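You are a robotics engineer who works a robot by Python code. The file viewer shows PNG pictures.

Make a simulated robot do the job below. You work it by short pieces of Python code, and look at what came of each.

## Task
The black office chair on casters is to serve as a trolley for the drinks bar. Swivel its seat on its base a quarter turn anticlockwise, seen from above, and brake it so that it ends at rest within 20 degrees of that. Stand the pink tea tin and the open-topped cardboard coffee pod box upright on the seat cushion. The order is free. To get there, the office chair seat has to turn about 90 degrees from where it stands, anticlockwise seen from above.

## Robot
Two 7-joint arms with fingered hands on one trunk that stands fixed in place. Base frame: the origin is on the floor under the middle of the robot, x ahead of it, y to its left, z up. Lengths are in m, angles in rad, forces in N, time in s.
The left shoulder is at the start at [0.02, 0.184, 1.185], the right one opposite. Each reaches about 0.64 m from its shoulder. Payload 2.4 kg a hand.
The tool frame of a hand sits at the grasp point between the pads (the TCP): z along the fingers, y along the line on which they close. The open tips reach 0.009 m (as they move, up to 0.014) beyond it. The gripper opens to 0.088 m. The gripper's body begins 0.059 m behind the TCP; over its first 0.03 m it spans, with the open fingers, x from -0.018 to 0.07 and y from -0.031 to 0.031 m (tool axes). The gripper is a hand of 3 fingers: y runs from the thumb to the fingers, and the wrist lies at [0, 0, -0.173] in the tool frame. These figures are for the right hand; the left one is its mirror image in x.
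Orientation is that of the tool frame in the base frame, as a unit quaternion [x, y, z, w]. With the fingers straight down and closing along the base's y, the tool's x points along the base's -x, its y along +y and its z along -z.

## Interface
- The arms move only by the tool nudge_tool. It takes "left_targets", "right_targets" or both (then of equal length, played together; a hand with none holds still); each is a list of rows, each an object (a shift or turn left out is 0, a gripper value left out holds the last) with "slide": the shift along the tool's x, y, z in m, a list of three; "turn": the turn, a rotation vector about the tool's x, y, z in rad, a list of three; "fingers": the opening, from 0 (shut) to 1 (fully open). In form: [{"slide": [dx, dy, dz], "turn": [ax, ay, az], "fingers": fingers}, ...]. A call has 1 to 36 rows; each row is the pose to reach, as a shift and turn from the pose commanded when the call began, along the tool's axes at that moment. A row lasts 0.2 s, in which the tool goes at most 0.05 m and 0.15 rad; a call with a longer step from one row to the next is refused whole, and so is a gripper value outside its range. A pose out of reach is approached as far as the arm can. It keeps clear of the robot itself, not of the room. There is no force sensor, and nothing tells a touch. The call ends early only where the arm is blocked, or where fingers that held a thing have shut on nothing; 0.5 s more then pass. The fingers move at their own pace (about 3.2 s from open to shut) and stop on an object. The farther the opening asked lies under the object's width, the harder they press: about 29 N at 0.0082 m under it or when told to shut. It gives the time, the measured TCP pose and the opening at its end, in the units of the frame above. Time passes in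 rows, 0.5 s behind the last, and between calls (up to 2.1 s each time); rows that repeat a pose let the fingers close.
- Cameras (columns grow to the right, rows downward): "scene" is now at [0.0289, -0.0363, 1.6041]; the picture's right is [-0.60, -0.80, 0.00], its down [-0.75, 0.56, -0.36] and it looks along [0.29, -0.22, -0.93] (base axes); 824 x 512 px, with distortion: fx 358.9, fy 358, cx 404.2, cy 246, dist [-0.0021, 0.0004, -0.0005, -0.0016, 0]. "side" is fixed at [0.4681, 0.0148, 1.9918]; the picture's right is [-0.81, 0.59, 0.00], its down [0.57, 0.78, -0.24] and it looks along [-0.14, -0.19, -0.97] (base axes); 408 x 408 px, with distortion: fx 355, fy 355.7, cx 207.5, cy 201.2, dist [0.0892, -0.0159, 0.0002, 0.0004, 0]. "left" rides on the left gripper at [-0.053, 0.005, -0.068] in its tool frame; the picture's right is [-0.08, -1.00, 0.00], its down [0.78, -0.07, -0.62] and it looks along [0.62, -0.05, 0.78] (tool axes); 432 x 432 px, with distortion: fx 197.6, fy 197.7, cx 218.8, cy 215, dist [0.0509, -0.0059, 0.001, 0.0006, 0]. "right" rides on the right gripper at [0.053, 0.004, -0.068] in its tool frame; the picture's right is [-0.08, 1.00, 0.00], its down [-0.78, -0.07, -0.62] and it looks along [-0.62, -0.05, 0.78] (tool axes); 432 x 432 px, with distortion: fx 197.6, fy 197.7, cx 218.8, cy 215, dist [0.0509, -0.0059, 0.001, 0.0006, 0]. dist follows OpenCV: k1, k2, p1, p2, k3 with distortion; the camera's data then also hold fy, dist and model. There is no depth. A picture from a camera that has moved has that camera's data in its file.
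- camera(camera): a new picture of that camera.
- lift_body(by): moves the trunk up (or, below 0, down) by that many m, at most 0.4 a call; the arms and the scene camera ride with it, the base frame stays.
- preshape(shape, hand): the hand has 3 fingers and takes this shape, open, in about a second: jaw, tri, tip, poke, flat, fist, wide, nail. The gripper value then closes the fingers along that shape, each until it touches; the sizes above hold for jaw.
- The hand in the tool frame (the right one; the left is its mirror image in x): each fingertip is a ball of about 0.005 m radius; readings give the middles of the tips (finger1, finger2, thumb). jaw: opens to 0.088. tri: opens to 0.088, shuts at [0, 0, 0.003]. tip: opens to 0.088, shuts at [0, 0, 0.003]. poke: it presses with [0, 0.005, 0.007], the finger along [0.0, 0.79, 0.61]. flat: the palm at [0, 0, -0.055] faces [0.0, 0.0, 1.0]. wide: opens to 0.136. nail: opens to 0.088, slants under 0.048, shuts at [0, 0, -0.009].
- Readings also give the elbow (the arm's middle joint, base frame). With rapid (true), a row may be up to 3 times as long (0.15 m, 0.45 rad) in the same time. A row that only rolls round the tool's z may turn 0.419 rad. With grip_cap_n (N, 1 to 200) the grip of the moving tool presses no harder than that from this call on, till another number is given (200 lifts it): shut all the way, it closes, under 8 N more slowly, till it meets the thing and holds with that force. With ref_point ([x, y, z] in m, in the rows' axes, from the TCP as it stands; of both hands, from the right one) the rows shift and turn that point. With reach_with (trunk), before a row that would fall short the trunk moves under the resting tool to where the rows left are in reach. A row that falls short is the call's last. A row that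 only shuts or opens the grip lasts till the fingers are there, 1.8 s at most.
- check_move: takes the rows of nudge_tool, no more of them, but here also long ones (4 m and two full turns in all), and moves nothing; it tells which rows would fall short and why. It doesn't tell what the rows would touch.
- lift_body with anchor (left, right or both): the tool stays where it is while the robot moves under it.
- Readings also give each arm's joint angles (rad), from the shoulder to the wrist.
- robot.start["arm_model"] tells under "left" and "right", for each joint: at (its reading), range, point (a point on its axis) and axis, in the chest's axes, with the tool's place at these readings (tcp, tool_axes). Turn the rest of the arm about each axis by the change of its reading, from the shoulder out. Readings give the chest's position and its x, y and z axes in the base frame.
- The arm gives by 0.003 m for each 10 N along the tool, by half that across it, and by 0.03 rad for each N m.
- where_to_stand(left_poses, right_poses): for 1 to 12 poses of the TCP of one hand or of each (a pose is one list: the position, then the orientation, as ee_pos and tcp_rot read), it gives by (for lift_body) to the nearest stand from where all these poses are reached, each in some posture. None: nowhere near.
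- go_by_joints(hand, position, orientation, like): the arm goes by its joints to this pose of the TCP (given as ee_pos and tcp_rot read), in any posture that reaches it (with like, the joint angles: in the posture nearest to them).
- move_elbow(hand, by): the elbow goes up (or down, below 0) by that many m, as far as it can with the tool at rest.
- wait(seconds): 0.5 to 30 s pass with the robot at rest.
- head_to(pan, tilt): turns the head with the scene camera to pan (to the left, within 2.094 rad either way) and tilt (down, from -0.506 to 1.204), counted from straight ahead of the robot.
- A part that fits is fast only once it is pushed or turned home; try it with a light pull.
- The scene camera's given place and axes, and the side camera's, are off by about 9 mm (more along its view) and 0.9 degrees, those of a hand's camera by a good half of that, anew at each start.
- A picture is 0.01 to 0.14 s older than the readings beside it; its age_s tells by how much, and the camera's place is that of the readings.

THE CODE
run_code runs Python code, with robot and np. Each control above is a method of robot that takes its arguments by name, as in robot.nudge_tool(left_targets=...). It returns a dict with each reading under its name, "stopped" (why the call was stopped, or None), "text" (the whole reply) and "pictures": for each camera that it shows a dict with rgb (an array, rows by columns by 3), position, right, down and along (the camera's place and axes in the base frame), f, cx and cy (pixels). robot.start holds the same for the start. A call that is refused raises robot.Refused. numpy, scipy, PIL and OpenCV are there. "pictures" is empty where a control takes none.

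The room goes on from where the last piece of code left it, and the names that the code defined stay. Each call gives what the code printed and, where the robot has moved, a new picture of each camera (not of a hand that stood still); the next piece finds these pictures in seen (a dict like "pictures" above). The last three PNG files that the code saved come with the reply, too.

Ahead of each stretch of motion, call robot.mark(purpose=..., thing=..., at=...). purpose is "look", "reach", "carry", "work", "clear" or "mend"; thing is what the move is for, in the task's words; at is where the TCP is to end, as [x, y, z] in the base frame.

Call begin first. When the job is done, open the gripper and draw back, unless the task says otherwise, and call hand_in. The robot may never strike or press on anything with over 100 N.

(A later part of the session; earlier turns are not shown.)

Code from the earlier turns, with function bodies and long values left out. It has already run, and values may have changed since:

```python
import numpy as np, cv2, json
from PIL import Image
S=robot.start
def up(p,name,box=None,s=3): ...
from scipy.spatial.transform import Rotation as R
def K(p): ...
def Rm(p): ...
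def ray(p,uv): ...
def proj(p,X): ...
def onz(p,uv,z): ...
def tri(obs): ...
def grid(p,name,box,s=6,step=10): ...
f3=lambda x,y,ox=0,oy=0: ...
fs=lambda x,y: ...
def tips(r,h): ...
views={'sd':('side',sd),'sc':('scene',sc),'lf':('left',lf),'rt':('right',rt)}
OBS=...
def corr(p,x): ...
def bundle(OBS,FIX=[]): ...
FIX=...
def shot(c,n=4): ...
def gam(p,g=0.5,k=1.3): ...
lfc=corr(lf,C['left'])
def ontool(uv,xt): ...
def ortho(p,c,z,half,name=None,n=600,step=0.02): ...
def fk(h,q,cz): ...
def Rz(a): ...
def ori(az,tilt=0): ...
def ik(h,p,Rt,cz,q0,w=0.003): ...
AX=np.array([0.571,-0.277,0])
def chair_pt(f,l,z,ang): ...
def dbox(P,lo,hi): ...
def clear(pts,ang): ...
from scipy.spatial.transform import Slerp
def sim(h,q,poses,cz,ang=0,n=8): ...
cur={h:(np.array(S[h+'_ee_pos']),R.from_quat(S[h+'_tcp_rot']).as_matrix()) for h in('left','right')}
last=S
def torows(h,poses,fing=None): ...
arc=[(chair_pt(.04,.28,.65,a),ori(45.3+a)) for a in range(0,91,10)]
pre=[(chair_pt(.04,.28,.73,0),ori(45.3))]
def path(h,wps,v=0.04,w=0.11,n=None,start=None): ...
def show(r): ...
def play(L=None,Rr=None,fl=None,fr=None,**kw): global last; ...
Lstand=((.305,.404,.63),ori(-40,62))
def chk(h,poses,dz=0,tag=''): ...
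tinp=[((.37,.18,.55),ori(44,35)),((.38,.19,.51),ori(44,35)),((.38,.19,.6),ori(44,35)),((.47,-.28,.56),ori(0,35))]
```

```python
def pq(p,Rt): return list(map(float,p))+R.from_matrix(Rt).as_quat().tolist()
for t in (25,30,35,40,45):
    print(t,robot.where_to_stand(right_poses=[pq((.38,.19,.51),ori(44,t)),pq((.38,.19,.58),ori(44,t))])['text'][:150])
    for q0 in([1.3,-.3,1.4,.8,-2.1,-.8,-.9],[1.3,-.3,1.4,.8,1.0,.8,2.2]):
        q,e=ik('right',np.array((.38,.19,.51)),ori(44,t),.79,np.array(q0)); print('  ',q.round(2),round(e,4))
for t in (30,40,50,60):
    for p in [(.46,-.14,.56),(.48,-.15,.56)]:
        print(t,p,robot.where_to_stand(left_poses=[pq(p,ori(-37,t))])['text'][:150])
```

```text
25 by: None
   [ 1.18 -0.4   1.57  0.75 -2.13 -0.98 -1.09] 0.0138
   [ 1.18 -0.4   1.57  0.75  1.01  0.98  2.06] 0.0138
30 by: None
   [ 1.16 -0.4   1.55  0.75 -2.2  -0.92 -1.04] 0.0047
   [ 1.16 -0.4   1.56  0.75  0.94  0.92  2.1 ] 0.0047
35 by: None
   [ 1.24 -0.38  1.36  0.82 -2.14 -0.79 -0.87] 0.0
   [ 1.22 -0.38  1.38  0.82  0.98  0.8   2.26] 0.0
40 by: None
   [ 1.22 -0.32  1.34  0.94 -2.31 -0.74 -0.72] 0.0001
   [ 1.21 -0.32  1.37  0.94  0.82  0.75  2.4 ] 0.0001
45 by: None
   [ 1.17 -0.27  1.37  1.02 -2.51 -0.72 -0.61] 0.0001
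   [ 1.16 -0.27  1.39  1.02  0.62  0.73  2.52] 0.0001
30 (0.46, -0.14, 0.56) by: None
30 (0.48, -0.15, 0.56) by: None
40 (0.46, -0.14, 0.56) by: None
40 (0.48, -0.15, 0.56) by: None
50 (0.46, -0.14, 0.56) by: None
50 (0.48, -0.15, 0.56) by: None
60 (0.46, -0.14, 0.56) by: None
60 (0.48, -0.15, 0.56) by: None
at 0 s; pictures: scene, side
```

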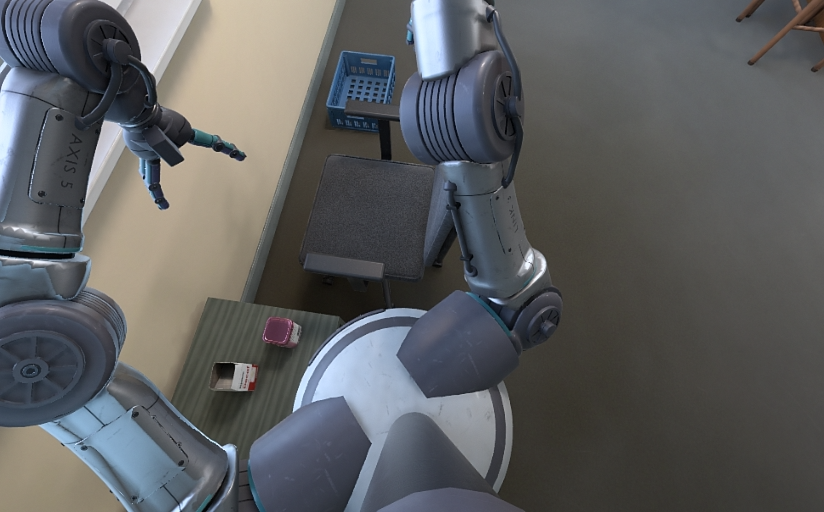

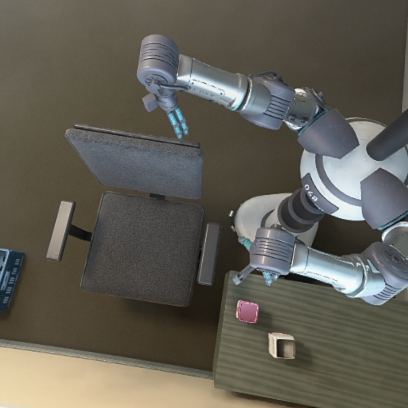

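```python
print(robot.where_to_stand(left_poses=[pq((.38,.19,.51),ori(0,20))]))
print(robot.where_to_stand(left_poses=[pq((.38,.19,.41),ori(0,20))])['text'])
print(robot.where_to_stand(left_poses=[pq((.38,.19,.35),ori(0,20))])['text'])
print(robot.where_to_stand(left_poses=[pq((.38,.19,.32),ori(0,20))])['text'])
print(robot.where_to_stand(left_poses=[pq((.38,.19,.30),ori(0,20))])['text'])
for t in (25,30,35,40,45):
    print(t,[robot.where_to_stand(right_poses=[pq((.38,.19,.51+dz),ori(44,t))])['text'][:150] for dz in (0,.1,.39)])
for t in (30,40,50,60):
    for p in [(.46,-.14,.56),(.48,-.15,.56)]:
        print(t,p,[robot.where_to_stand(left_poses=[pq(np.array(p)+[0,0,dz],ori(-37,t))])['text'][:150] for dz in (.1,.39)])
```

```text
{'stopped': None, 'text': 'by: -0.3', 'by': -0.3, 'pictures': {}}
by: -0.3
by: None
by: None
by: None
25 ['by: None', 'by: None', 'by: None']
30 ['by: None', 'by: None', 'by: -0.1']
35 ['by: None', 'by: None', 'by: -0.1']
40 ['by: None', 'by: -0.3', 'by: -0.1']
45 ['by: None', 'by: -0.3', 'by: -0.1']
30 (0.46, -0.14, 0.56) ['by: None', 'by: None']
30 (0.48, -0.15, 0.56) ['by: None', 'by: None']
40 (0.46, -0.14, 0.56) ['by: None', 'by: -0.1']
40 (0.48, -0.15, 0.56) ['by: None', 'by: None']
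50 (0.46, -0.14, 0.56) ['by: -0.3', 'by: -0.1']
50 (0.48, -0.15, 0.56) ['by: None', 'by: -0.1']
60 (0.46, -0.14, 0.56) ['by: -0.3', 'by: -0.1']
60 (0.48, -0.15, 0.56) ['by: None', 'by: -0.1']
at 0 s; pictures: scene, side
```

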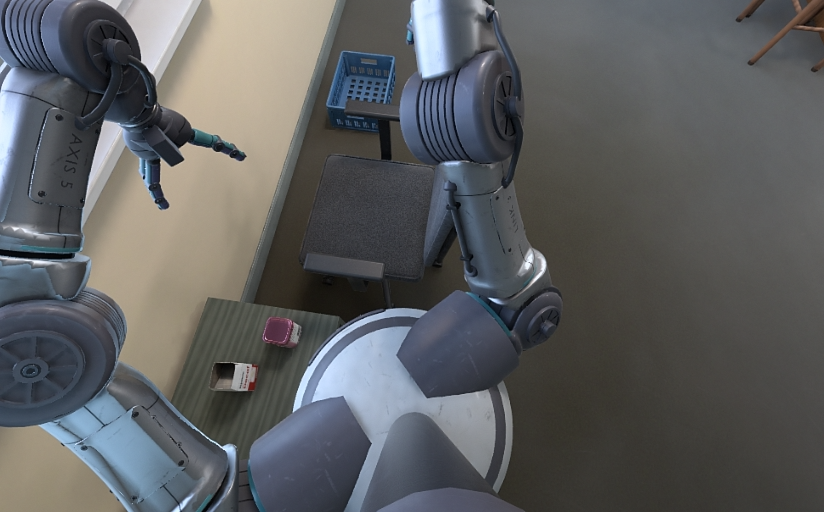

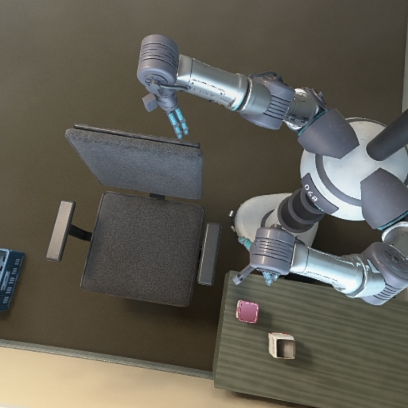

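```python
DZ=np.array([0,0,.39])
Lw=[(np.array((.325,.36,.655))+DZ,ori(48,62))]
Rw=[(chair_pt(.04,.28,.735,0)+DZ,ori(45.3))]
n=max(len(path('left',Lw)),len(path('right',Rw)))
Lp,Rp=path('left',Lw,n=n),path('right',Rw,n=n)
t=robot.check_move(left_targets=torows('left',Lp),right_targets=torows('right',Rp))['text'];print(n,t)
d=Rz(50)@[1,0,0];b=np.array([.35,.366,0])
ok=chk('left',[(Lw[0][0]-DZ,Lw[0][1]),(b-.012*d+[0,0,.54],ori(50,65)),(b-.012*d+[0,0,.65],ori(50,65)),((.42,.15,.66),ori(7,65)),((.50,-.15,.62),ori(-35,65)),((.50,-.15,.585),ori(-35,65))],.39)
if t.startswith('every') and ok:
    robot.mark(purpose='reach',thing='office chair armrest',at=chair_pt(.04,.28,.652,0).tolist())
    play(Lp,Rp)
```

```text
16 every row is in reach
left fingertips at the last pose, as now bent (base frame): [[0.293, 0.398, 1.051], [0.288, 0.393, 1.037], [0.364, 0.329, 1.044]]
right fingertips at the last pose, as now bent (base frame): [[0.359, -0.023, 1.121], [0.371, -0.011, 1.121], [0.435, -0.087, 1.122]]
left  every row is in reach
t 3.7 stopped None chest [-0.0004, 0.0011, 1.1865]
left [0.3239, 0.3615, 1.0463] cmd [0.325 0.36  1.045] rot err [-0.001  0.003 -0.007] open 0.0879 q [2.271, 1.262, 0.483, 2.384, 0.405, 1.621, 0.517] elb [0.1009, 0.4084, 1.2212]
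right [0.3997, -0.0522, 1.1265] cmd [ 0.4001 -0.0516  1.125 ] rot err [ 0.001  0.003 -0.005] open 0.0882 q [2.426, -0.412, -0.056, 1.115, -2.782, 1.3, 0.918] elb [0.1872, -0.0896, 1.3319]
at 4 s; pictures: scene, right, left, side
```

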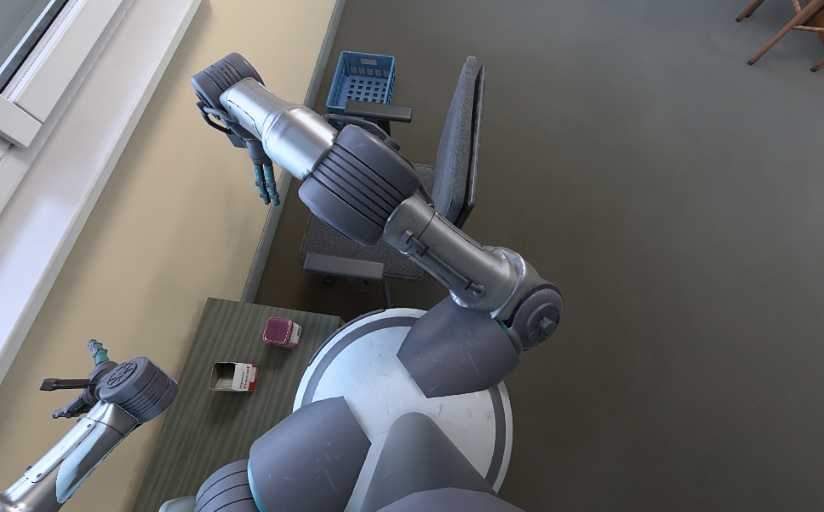

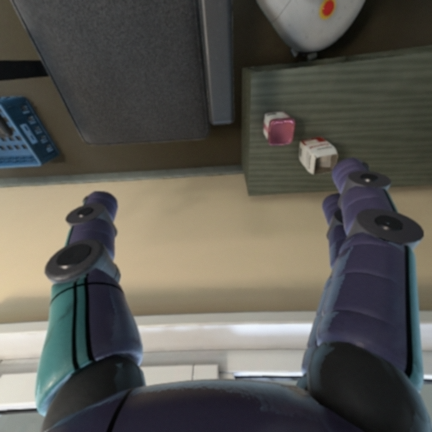

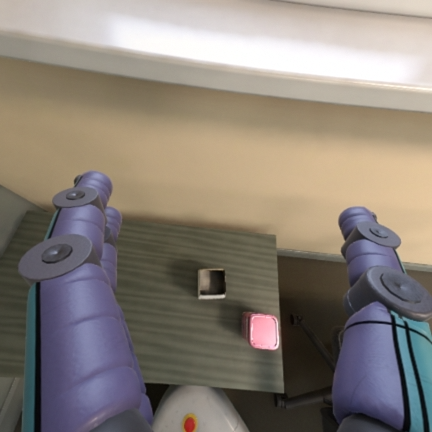

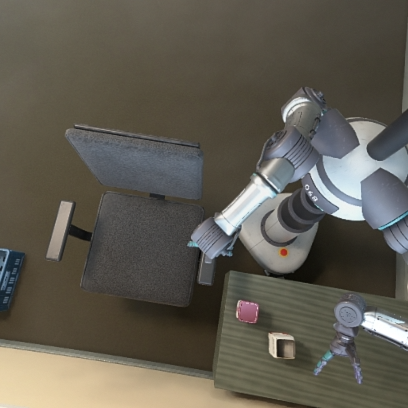

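```python
P1=dict(seen); S1=last
print(last['trunk travel left (down, up)'])
r=robot.lift_body(by=-0.392); last=r
for h in cur: cur[h]=(cur[h][0]+[0,0,-.392],cur[h][1])
show(r); print(r['trunk travel left (down, up)'])
```

```text
[-0.398, 0.432]
t 9.2 stopped None chest [0.0008, -0.0008, 0.7945]
left [0.3249, 0.3606, 0.6539] cmd [0.325 0.36  0.653] rot err [-0.001  0.003 -0.007] open 0.0879 q [2.264, 1.262, 0.494, 2.386, 0.408, 1.625, 0.515] elb [0.1021, 0.4065, 0.8326]
right [0.3997, -0.0504, 0.7339] cmd [ 0.4001 -0.0516  0.733 ] rot err [ 0.001  0.003 -0.005] open 0.0882 q [2.428, -0.408, -0.051, 1.115, -2.787, 1.3, 0.922] elb [0.1841, -0.0911, 0.9434]
[-0.006, 0.824]
at 9 s; pictures: scene, right, left, side
```

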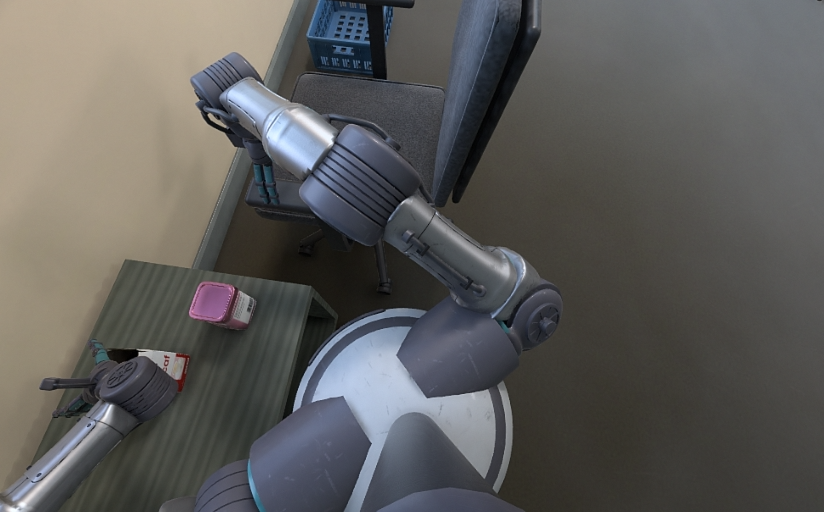

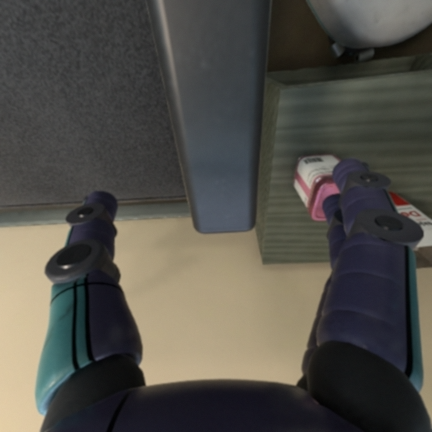

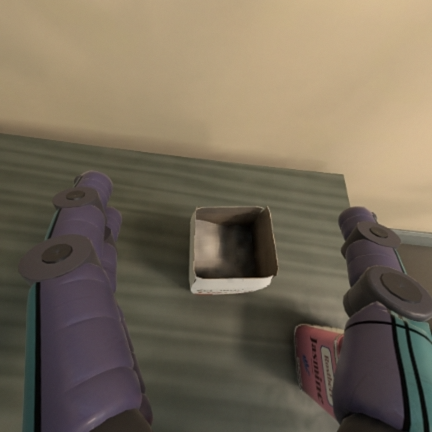

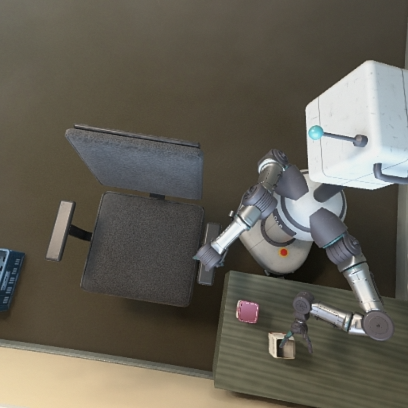

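```python
P2=dict(seen); S2=last
print(P2['scene']['position'],P1['scene']['position'])
grid(gam(P2['scene'],.8,1.3),'c.png',(100,150,410,410),s=4,step=20)
grid(P2['right'],'r.png',(130,0,432,280),s=4,step=20)
grid(P2['left'],'l.png',(170,160,360,400),s=5,step=10)
```

```text
[ 0.0288 -0.0361  1.2129] [ 0.0288 -0.0359  1.6049]
at 9 s; pictures: c.png, r.png, l.png
```

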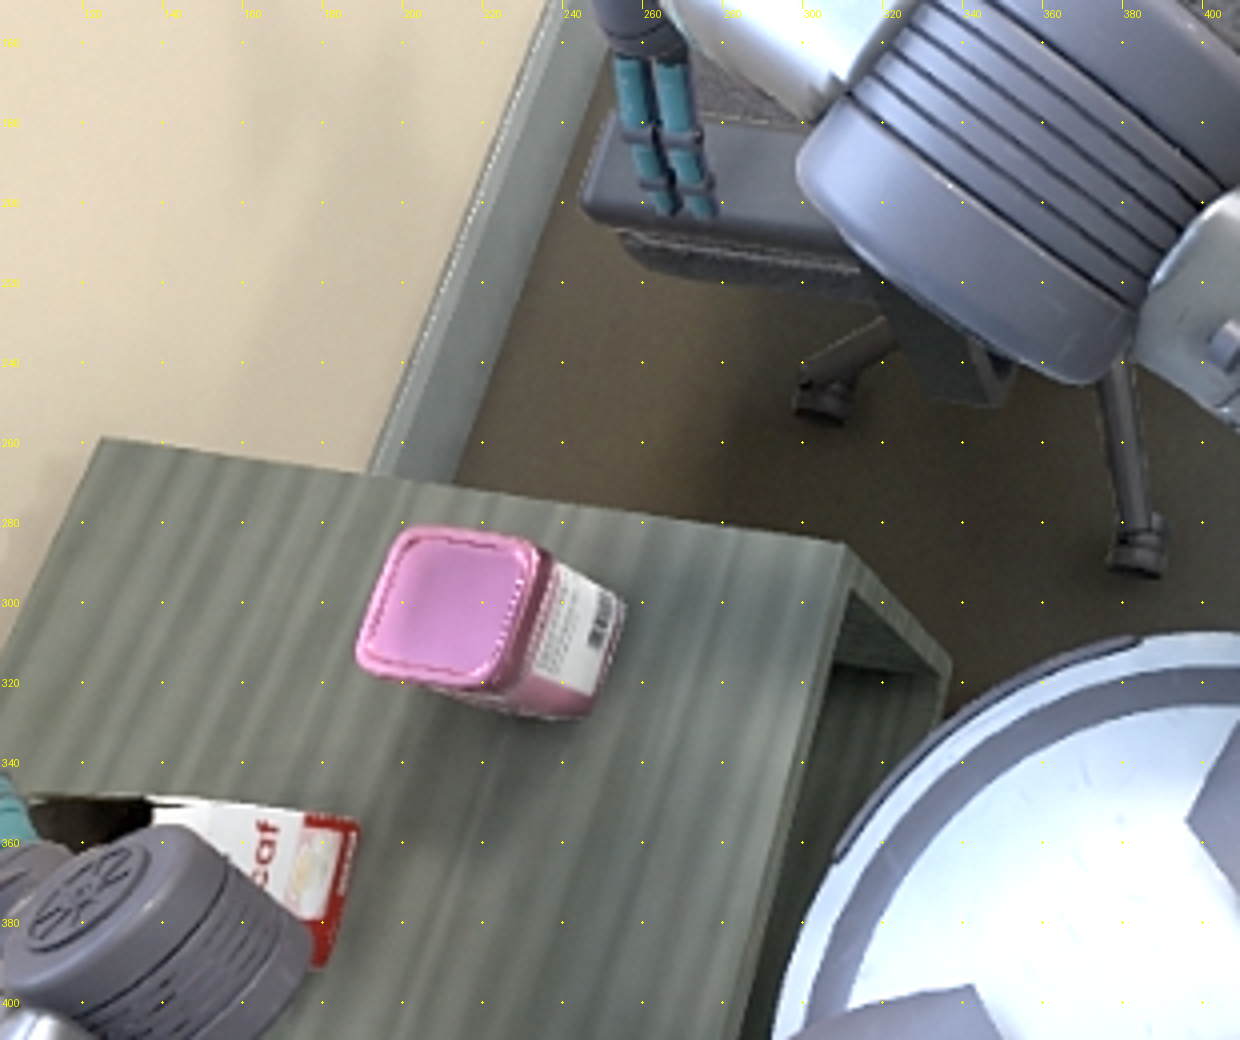

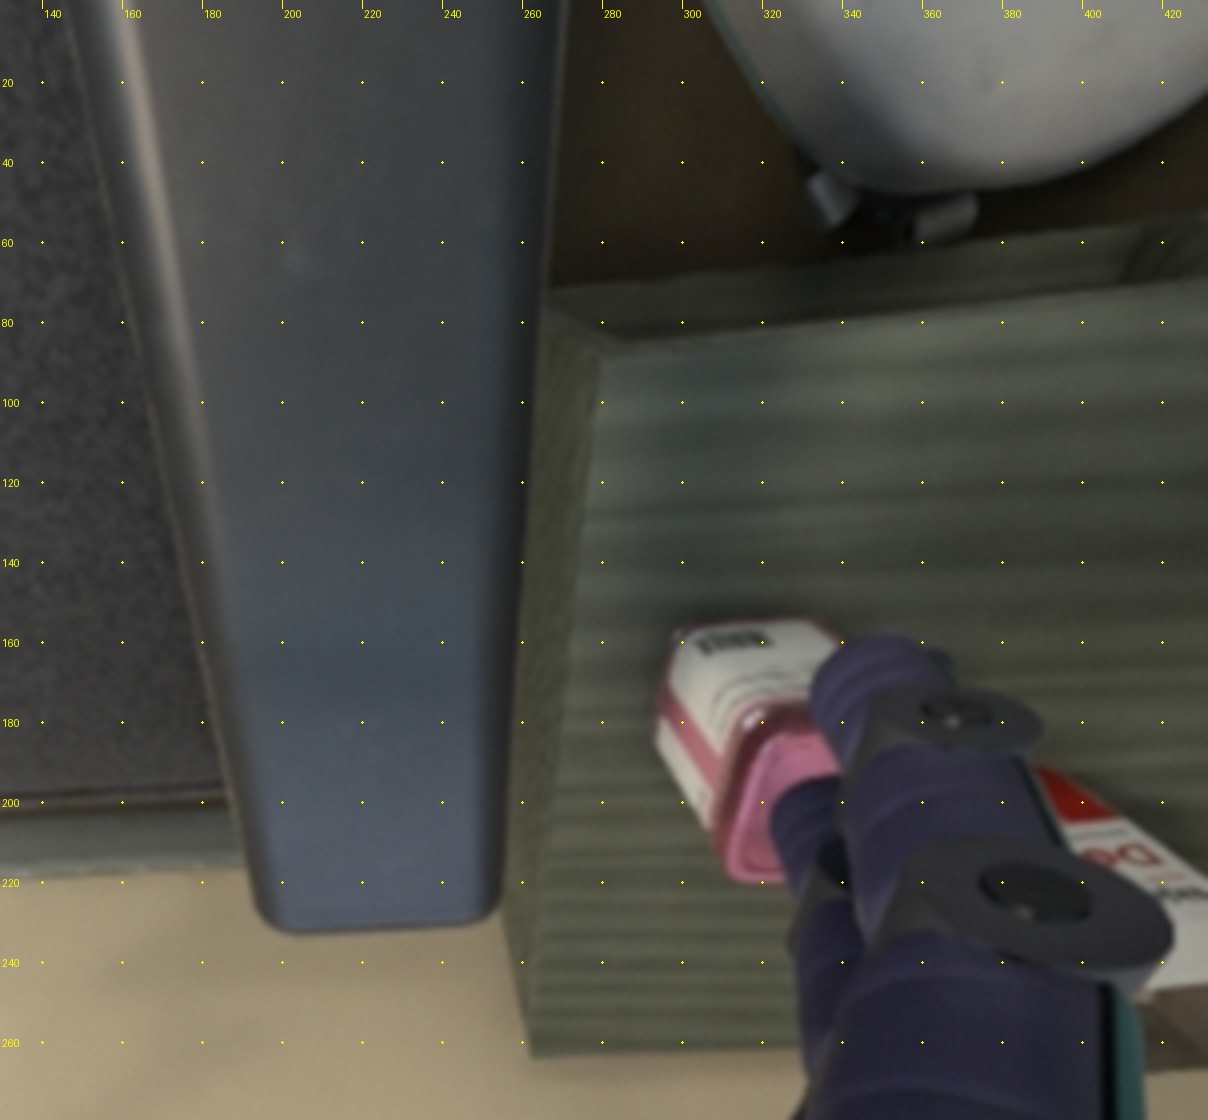

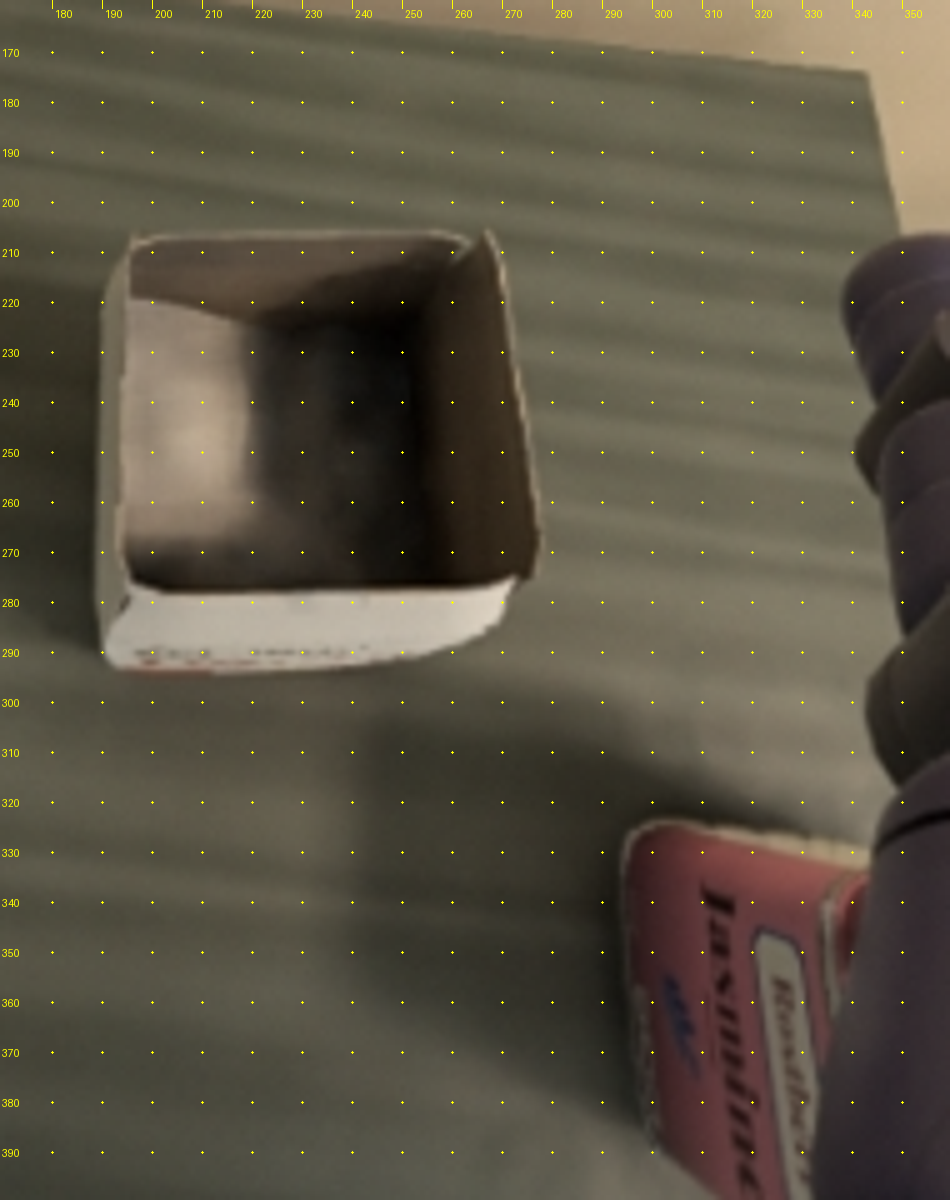

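```python
grid(gam(P1['right'],.8,1.2),'r.png',(60,0,360,210),s=5,step=10)
grid(gam(P1['left'],.8,1.2),'l.png',(170,220,360,432),s=5,step=10)
```

```text
at 9 s; pictures: r.png, l.png
```

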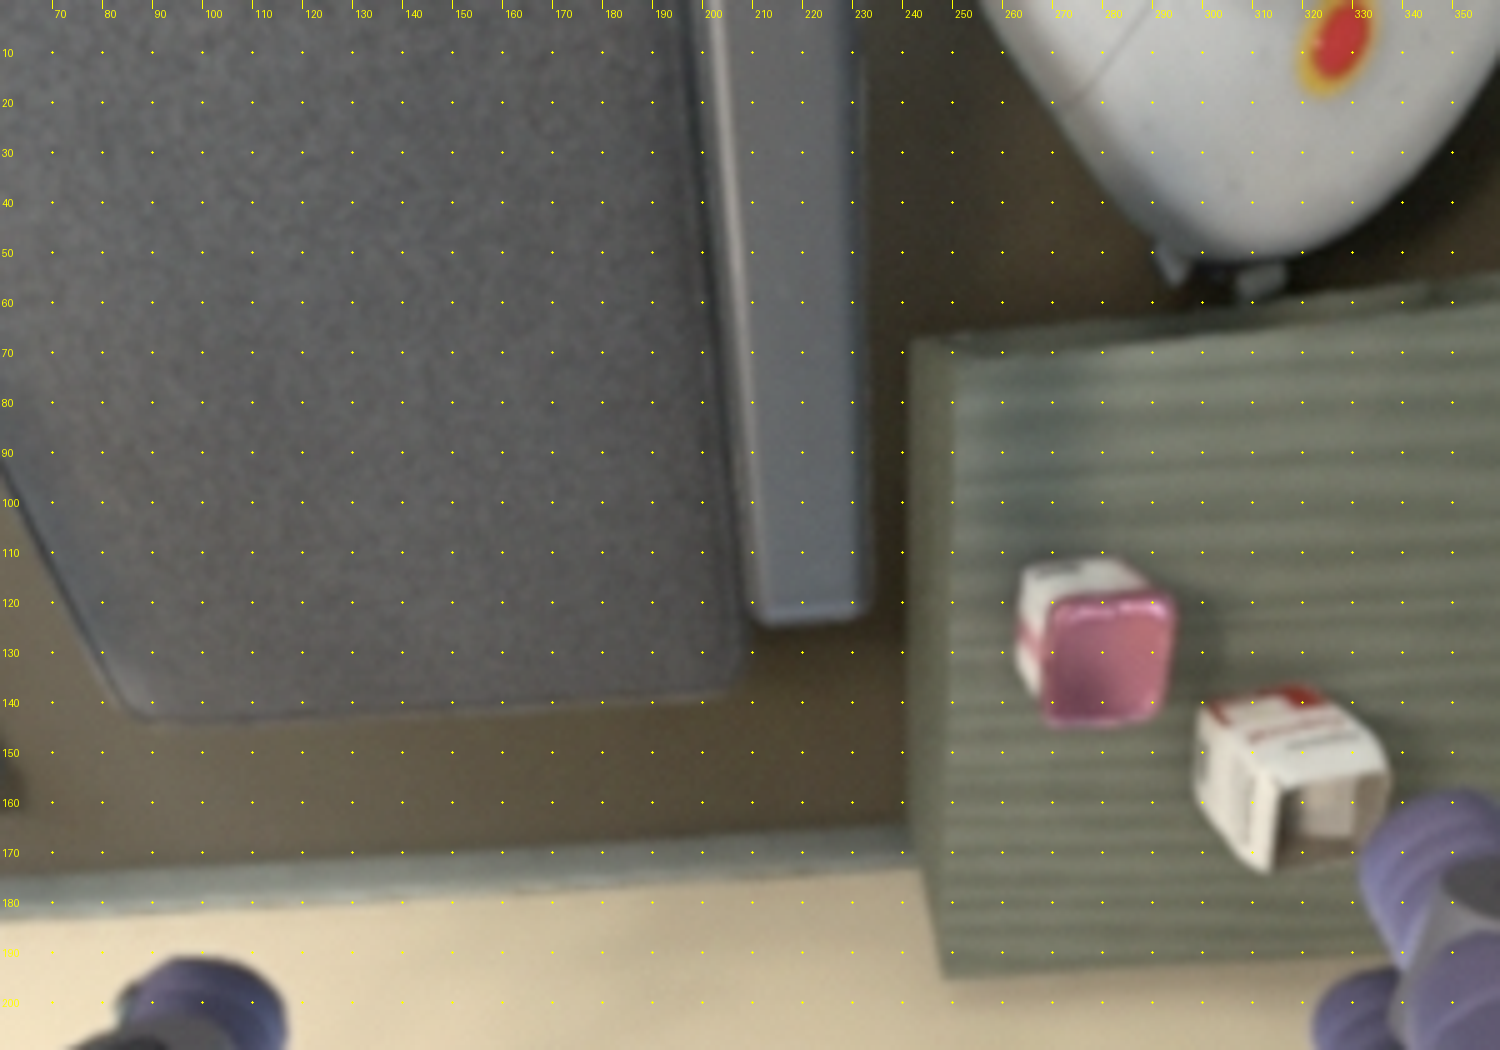

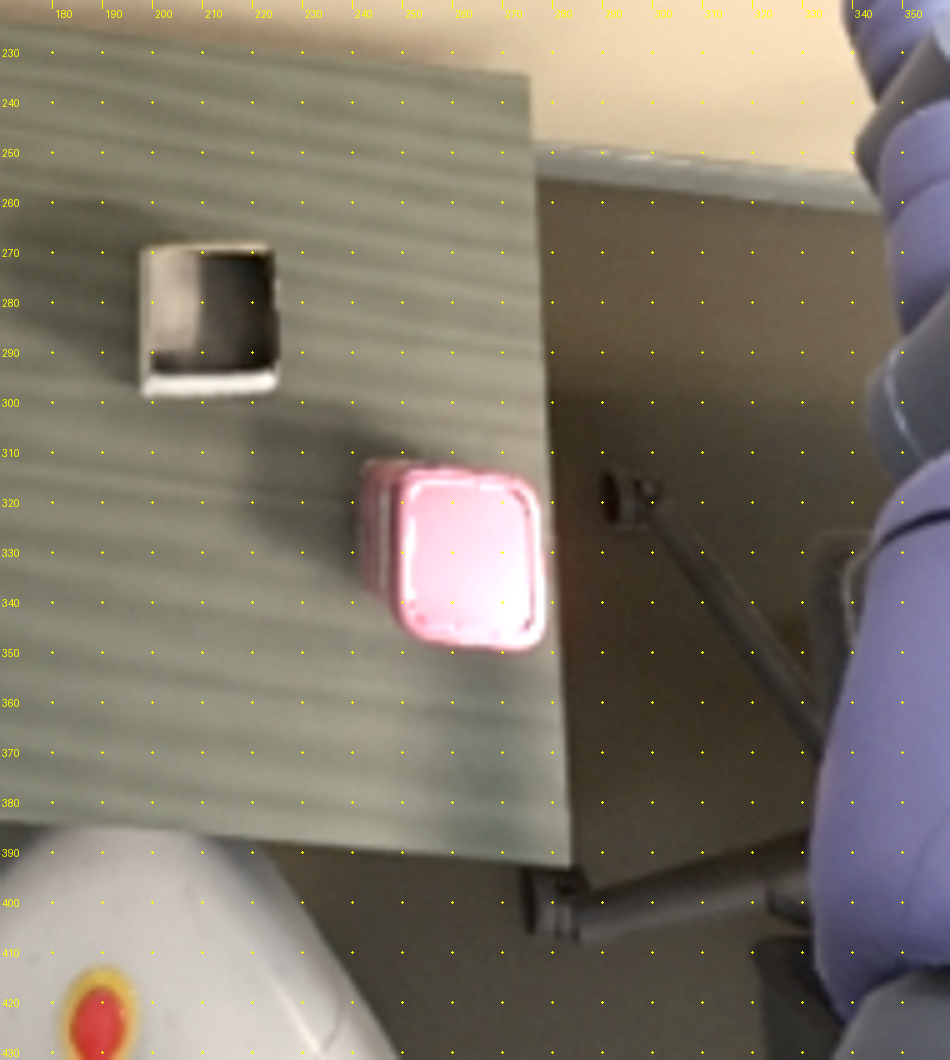

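```python
views.update({'r1':('right',P1['right']),'l1':('left',P1['left']),'r2':('right',P2['right']),'l2':('left',P2['left']),'s2':('scene',P2['scene'])})
OBS['tabA'].update(r1=(250.3,71.5),l1=(283.8,392.7),r2=(280,89),s2=(310.7,285))
OBS['tabB'].update(r1=(248.3,195.3),l1=(275.3,234.6),r2=(262.3,263.8),l2=(342.8,174),s2=(124.7,258.4))
OBS['tin'].update(r1=(281,132.3),l1=(263.6,330.5),s2=(210.8,300.5))
OBS['bx1'].update(r1=(315,157),l2=(275,275.5),l1=(224.7,293.5))
OBS['bx2'].update(r1=(337,154),l2=(194.5,277),l1=(199.5,294.3))
OBS['bx3'].update(l2=(196,207),l1=(199.5,268.7))
OBS['bx4'].update(r1=(313.3,174),l2=(267,206),l1=(223.5,268.5))
OBS['bxb1'].update(s2=(190,354),r1=(300.3,139))
OBS['estop']={'lf':(199.5,138.7),'r1':(327.5,7.5),'l1':(189.3,424.5),'sd':(283.3,252.3)}
g=P2['side']['rgb'].astype(int); m=(g[...,0]-g[...,2]>60)[240:265,270:295]; yy,xx=np.nonzero(m); print(xx.mean()+270,yy.mean()+240); OBS['estop']['sd']=(xx.mean()+270,yy.mean()+240)
C,X=bundle(OBS,FIX)
V={v:corr(p,C[c]) for v,(c,p) in views.items()}
def plane(p,a,b):
    o,d1=ray(p,a);_,d2=ray(p,b);n=np.cross(d1,d2);n/=np.linalg.norm(n);return n,n@o
for z in (.655,.66,.665,.67):
    print(z,'r2',[((onz(V['r2'],uv,z)-AX)@Rz(45.3))[:2].round(4).tolist() for uv in [(149,15),(188,205),(270,15),(256,205),(225,231.5)]])
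    print(z,'r1',[((onz(V['r1'],uv,z)-AX)@Rz(45.3))[:2].round(4).tolist() for uv in [(200,15),(210,115),(232.5,15),(234,115),(222,124.3)]])
for z in (.06,.08,.1):
  for v,l1_,l2_ in [('s2',[(302,241),(321,232)],[(378,243),(383,278)]),('l1',[(300,323),(333,366)],[(286,403),(330,393)])]:
    a,b_=[onz(V[v],uv,z)[:2] for uv in l1_]; c,d=[onz(V[v],uv,z)[:2] for uv in l2_]
    t=np.linalg.solve(np.c_[b_-a,c-d],c-a); print(z,v,(a+t[0]*(b_-a)).round(3),a.round(3),c.round(3),d.round(3))
```

```text
283.1066666666667 252.06666666666666
side [ 0.0003  0.0008  0.0078  0.0054 -0.0103  0.0039]
scene [-0.0105  0.0058 -0.0176 -0.0019 -0.0027 -0.0005]
left [-0.0044 -0.0005  0.0098 -0.0007 -0.0074 -0.0049]
right [ 0.0001  0.0009  0.0057  0.0015 -0.0029  0.0121]
tabA [0.3316 0.0196 0.412 ] [[0.1, -0.1], [0.4, -0.3], [0.5, -0.1], [0.4, 0.8], [0.2, 0.7], [-0.0, -0.5], [0.5, -0.6], [0.2, -0.2]]
tabB [0.6533 0.3428 0.412 ] [[-0.1, -0.2], [-0.2, -0.3], [-0.2, 0.0], [-0.7, -0.2], [0.1, 0.1], [0.3, -0.1], [0.0, -0.1], [-0.2, 0.5]]
tin [0.3783 0.1874 0.5283] [[0.2, 0.4], [0.1, -0.3], [-0.3, 1.2], [0.4, 0.4], [-0.4, -0.2], [0.1, -0.4], [0.3, -0.2]]
bx1 [0.3533 0.3188 0.5643] [[0.1, 0.3], [0.8, 0.3], [0.6, -0.3], [0.1, -0.2], [0.4, -0.2], [0.2, -0.4], [-0.1, 0.4]]
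bx2 [0.3036 0.3583 0.5658] [[-0.6, 0.2], [-0.1, -0.3], [-0.6, 0.4], [-0.1, -0.8], [-0.2, -0.2], [0.4, 0.4]]
bx3 [0.3416 0.4065 0.5604] [[-0.2, -0.3], [-0.1, -0.5], [-0.1, -1.4], [-0.7, -0.1], [0.5, 1.3]]
bx4 [0.3929 0.3654 0.5634] [[0.1, -0.1], [-0.2, -0.1], [-1.1, 0.3], [-0.8, -0.1], [-0.2, -0.0], [0.7, 0.8]]
bxb1 [0.3529 0.3091 0.4189] [[-0.0, -0.3], [0.1, 0.2], [0.5, -0.2], [-0.0, -1.2], [-0.3, 0.1], [-0.8, 1.0]]
nFO [0.4369 0.0211 0.6637] [[-0.0, -0.1], [-0.3, 0.4], [0.5, -0.1], [0.1, -0.1]]
nFI [ 0.473  -0.0129  0.6637] [[0.3, 0.1], [0.2, -0.2], [0.1, -0.3], [0.1, -0.7]]
nRO [ 0.2824 -0.1372  0.6704] [[0.2, -0.0], [-1.1, 0.2], [0.2, 0.7], [-0.7, 0.2]]
nRI [ 0.3168 -0.1713  0.6638] [[0.5, -0.1], [0.4, 0.2], [0.1, -0.1], [0.2, 0.4]]
fFO [ 0.8602 -0.4087  0.6769] [[-0.6, -0.5], [-0.1, -0.2], [1.1, -1.1]]
fFI [ 0.8274 -0.3744  0.6693] [[0.5, 0.4], [0.1, -0.0], [-0.6, 0.4]]
fRO [ 0.7151 -0.5687  0.6505] [[0.2, 0.3], [-0.4, 0.2]]
fRI [ 0.6776 -0.5329  0.6604] [[0.3, 0.3], [-0.5, 0.2]]
shN [ 0.2242 -0.3464  0.9567] [[-0.3, -0.6], [-0.5, 0.9], [-0.0, 0.5]]
shF [ 0.5028 -0.6228  0.9499] [[0.1, 0.3], [-0.2, 0.0]]
seatFF [ 0.8754 -0.2877  0.4449] [[-0.2, -0.0], [0.0, -0.2], [0.3, -0.6]]
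seatNF [0.5586 0.0253 0.4547] [[-0.4, -0.6], [0.2, 1.0], [0.4, 1.2]]
seatNR [ 0.2681 -0.2763  0.4243] [[-0.5, -0.1], [-0.5, 0.6], [0.5, 0.2]]
seatFR [ 0.5857 -0.5816  0.4446] [[0.2, 0.6], [0.4, -0.2]]
estop [0.0632 0.1041 0.2771] [[-0.1, -0.0], [0.2, -0.4], [0.5, -0.2], [0.1, 0.2]]
0.655 r2 [[-0.0252, 0.249], [0.0918, 0.2475], [-0.0206, 0.3095], [0.0964, 0.3078], [0.1265, 0.2785]]
0.655 r1 [[-0.0652, 0.2525], [0.1013, 0.2532], [-0.0605, 0.3131], [0.1059, 0.3116], [0.1244, 0.281]]
0.66 r2 [[-0.0246, 0.2502], [0.0883, 0.2487], [-0.0201, 0.3086], [0.0927, 0.307], [0.1218, 0.2786]]
0.66 r1 [[-0.0647, 0.2528], [0.1003, 0.2535], [-0.06, 0.3128], [0.1049, 0.3114], [0.1232, 0.2811]]
0.665 r2 [[-0.024, 0.2514], [0.0848, 0.25], [-0.0197, 0.3077], [0.0891, 0.3061], [0.1171, 0.2788]]
0.665 r1 [[-0.0642, 0.2531], [0.0992, 0.2538], [-0.0595, 0.3125], [0.1038, 0.3111], [0.1219, 0.2811]]
0.67 r2 [[-0.0235, 0.2526], [0.0813, 0.2513], [-0.0193, 0.3068], [0.0854, 0.3053], [0.1124, 0.279]]
0.67 r1 [[-0.0636, 0.2534], [0.0982, 0.2541], [-0.059, 0.3123], [0.1027, 0.3108], [0.1207, 0.2811]]
0.06 s2 [ 0.578 -0.296] [ 0.618 -0.021] [ 0.453 -0.23 ] [ 0.339 -0.17 ]
0.06 l1 [ 0.576 -0.322] [ 0.598 -0.031] [ 0.331 -0.171] [ 0.497 -0.273]
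0.08 s2 [ 0.569 -0.291] [ 0.608 -0.021] [ 0.446 -0.226] [ 0.333 -0.167]
0.08 l1 [ 0.571 -0.309] [ 0.592 -0.023] [ 0.33  -0.161] [ 0.493 -0.261]
0.1 s2 [ 0.559 -0.287] [ 0.598 -0.021] [ 0.438 -0.223] [ 0.328 -0.164]
0.1 l1 [ 0.565 -0.297] [ 0.587 -0.016] [ 0.329 -0.151] [ 0.489 -0.25 ]
at 9 s; pictures: none, as the robot has not moved
```

```python
G=chair_pt(.04,.2795,.655,0)
Rp=path('right',[(G,ori(45.3))],v=0.025)
print(robot.check_move(right_targets=torows('right',Rp))['text'])
robot.mark(purpose='reach',thing='office chair armrest',at=G.tolist())
r=play(Rr=Rp+[Rp[-1]],fr=[1]*len(Rp)+[0.5])
print(r['right_fingertips'])
```

```text
every row is in reach
right fingertips at the last pose, as now bent (base frame): [[0.359, -0.023, 0.652], [0.371, -0.012, 0.652], [0.435, -0.087, 0.653]]
t 12.7 stopped None chest [0.0009, -0.0009, 0.7944]
left [0.325, 0.3605, 0.6534] cmd [0.325 0.36  0.653] rot err [-0.001  0.003 -0.007] open 0.0879 q [2.264, 1.262, 0.494, 2.386, 0.408, 1.625, 0.515] elb [0.1021, 0.4065, 0.8326]
right [0.3999, -0.0505, 0.6559] cmd [ 0.4005 -0.052   0.655 ] rot err [ 0.001  0.003 -0.005] open 0.0523 q [2.3, -0.428, -0.031, 1.251, -2.782, 1.042, 0.902] elb [0.2011, -0.0864, 0.9198]
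[[0.008, 0.0331, 0.0038], [-0.008, 0.032, 0.0042], [0.0, -0.0335, 0.0024]]
at 13 s; pictures: scene, right, side
```

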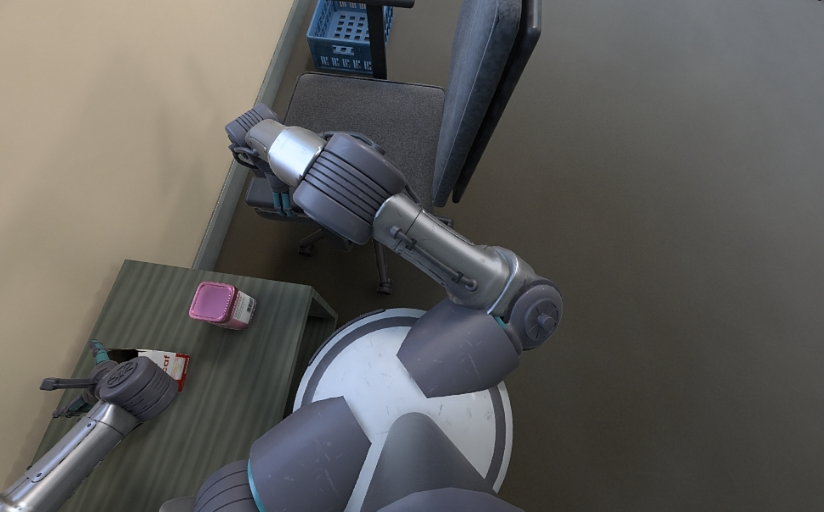

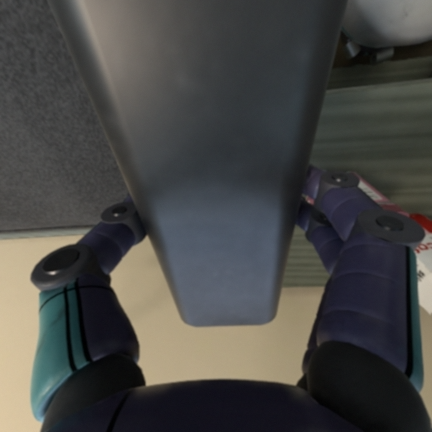

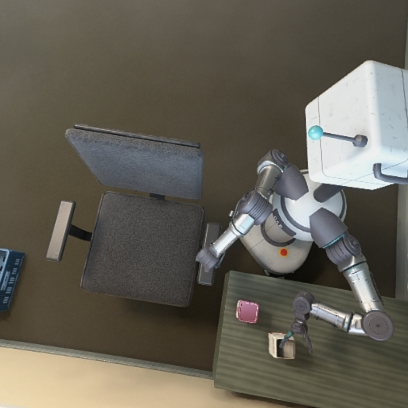

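```python
P3=dict(seen)
A=np.array([.564,-.283,0]);n=32
an=90*(1-np.cos(np.pi*np.arange(1,n+1)/n))/2
Rp=[(A+Rz(a)@(G-A),ori(45.3+a)) for a in an]
t=robot.check_move(right_targets=torows('right',Rp))['text'];print(t)
if t.startswith('every'):
    robot.mark(purpose='work',thing='office chair seat',at=Rp[-1][0].tolist())
    r=play(Rr=Rp); print(r['right_fingertips'])
```

```text
every row is in reach
right fingertips at the last pose, as now bent (base frame): [[0.316, -0.475, 0.651], [0.304, -0.464, 0.651], [0.356, -0.423, 0.652]]
t 19.6 stopped None chest [0.001, -0.0009, 0.7941]
left [0.3253, 0.3612, 0.6533] cmd [0.325 0.36  0.653] rot err [-0.001  0.003 -0.007] open 0.0879 q [2.265, 1.262, 0.494, 2.386, 0.408, 1.625, 0.513] elb [0.1021, 0.4065, 0.8326]
right [0.3333, -0.4463, 0.6544] cmd [ 0.333  -0.4465  0.655 ] rot err [-0.     0.004 -0.006] open 0.0514 q [2.171, 0.307, -0.841, 1.197, -2.557, 1.122, -1.813] elb [0.2134, -0.2764, 0.9039]
[[0.0079, 0.0314, 0.003], [-0.0079, 0.0312, 0.0023], [-0.0007, -0.0338, 0.0022]]
at 20 s; pictures: scene, right, side
```

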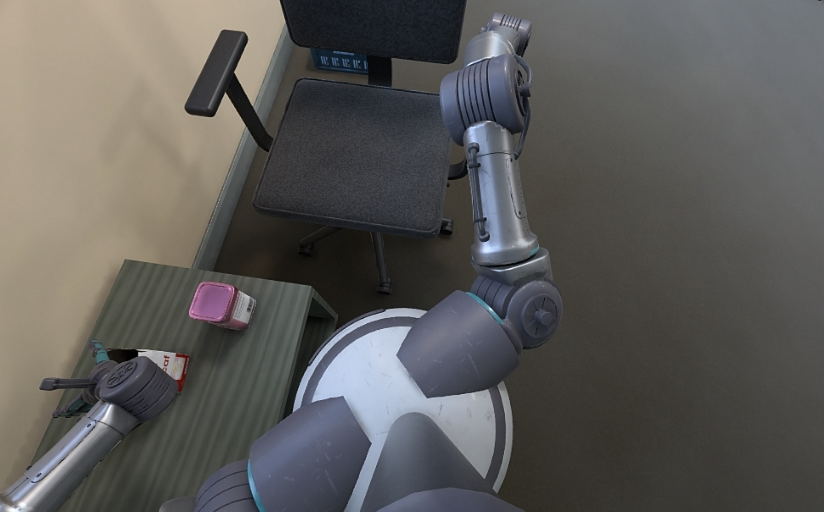

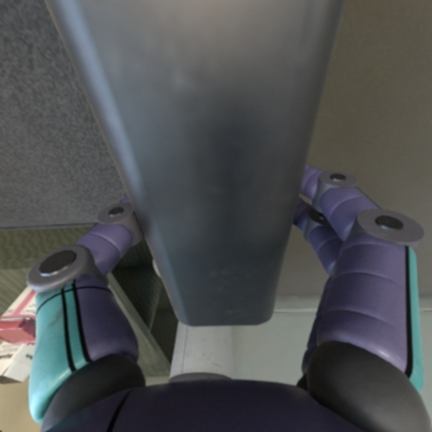

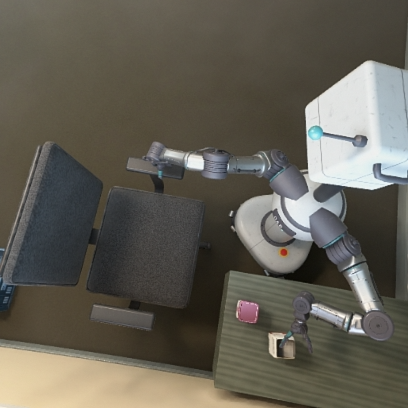

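```python
P4=dict(seen)
V['r3']=corr(P3['right'],C['right']);V['s4']=corr(P4['scene'],C['scene']);V['sd4']=corr(P4['side'],C['side']);V['r4']=corr(P4['right'],C['right'])
from scipy.ndimage import gaussian_filter as gf
def patch(p,c,z,half,n):
    g=np.linspace(-half,half,n);YY,XX=np.meshgrid(c[1]-g,c[0]-g)
    uv=proj(p,np.c_[XX.ravel(),YY.ravel(),np.full(n*n,z)]).reshape(n,n,2).astype(np.float32)
    return cv2.remap(p['rgb'].astype(np.float32).mean(2),uv[...,0],uv[...,1],cv2.INTER_CUBIC)
def sweep(pa,pb,c,zs,half=.04,n=60,s=(1.2,5),m=4):
    out=[]
    for z in zs:
        a,b=[patch(p,c,z,half,n) for p in(pa,pb)];a,b=[gf(i,s[0])-gf(i,s[1]) for i in(a,b)]
        M=cv2.matchTemplate(a,b[m:n-m,m:n-m],cv2.TM_CCOEFF_NORMED);k=np.unravel_index(M.argmax(),M.shape)
        out.append((round(float(M[m,m]),2),round(z,4),round(float(M.max()),3),int(k[0]-m),int(k[1]-m)))
    return max(out)[:2],max(out,key=lambda o:o[2])[1:]
zs=np.arange(.43,.5,.001).tolist()
for f,l in [(0,0.1),(.1,.1),(.15,.0),(.05,0),(-.05,.05),(.14,.15)]:
    c=chair_pt(f,l,0,0);print(f,l,'r1r2',sweep(V['r1'],V['r2'],c,zs),'r2r3',sweep(V['r2'],V['r3'],c,zs),'sc r2',sweep(V['sc'],V['r2'],c,zs))
Image.fromarray(np.hstack([ortho(gam(V[k],.8,1.3),(.56,-.28),.45,.36,step=.06,n=720) for k in('s4','sd4')])).save('o.png')
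```

```text
0 0.1 r1r2 ((0.78, 0.476), (0.467, 0.896, 1, -2)) r2r3 ((0.79, 0.451), (0.45, 0.892, 0, -1)) sc r2 ((0.66, 0.463), (0.461, 0.789, 1, 0))
0.1 0.1 r1r2 ((0.54, 0.473), (0.47, 0.834, 0, -2)) r2r3 ((0.78, 0.458), (0.481, 0.892, -4, 1)) sc r2 ((0.62, 0.474), (0.46, 0.766, 2, 0))
0.15 0.0 r1r2 ((0.42, 0.464), (0.452, 0.672, 4, -3)) r2r3 ((0.82, 0.451), (0.43, 0.878, 4, -1)) sc r2 ((0.4, 0.465), (0.451, 0.61, 4, 0))
0.05 0 r1r2 ((0.48, 0.465), (0.459, 0.827, 2, -3)) r2r3 ((0.16, 0.442), (0.456, 0.176, -1, 2)) sc r2 ((0.51, 0.461), (0.457, 0.712, 2, 0))
-0.05 0.05 r1r2 ((0.18, 0.48), (0.49, 0.231, -4, 3)) r2r3 ((1.0, 0.499), (0.477, 1.0, -4, -4)) sc r2 ((0.14, 0.466), (0.467, 0.17, 1, 1))
0.14 0.15 r1r2 ((0.5, 0.468), (0.47, 0.775, 0, -2)) r2r3 ((0.03, 0.447), (0.475, 0.11, 4, 4)) sc r2 ((0.63, 0.477), (0.476, 0.63, 0, 0))
at 20 s; pictures: o.png
```

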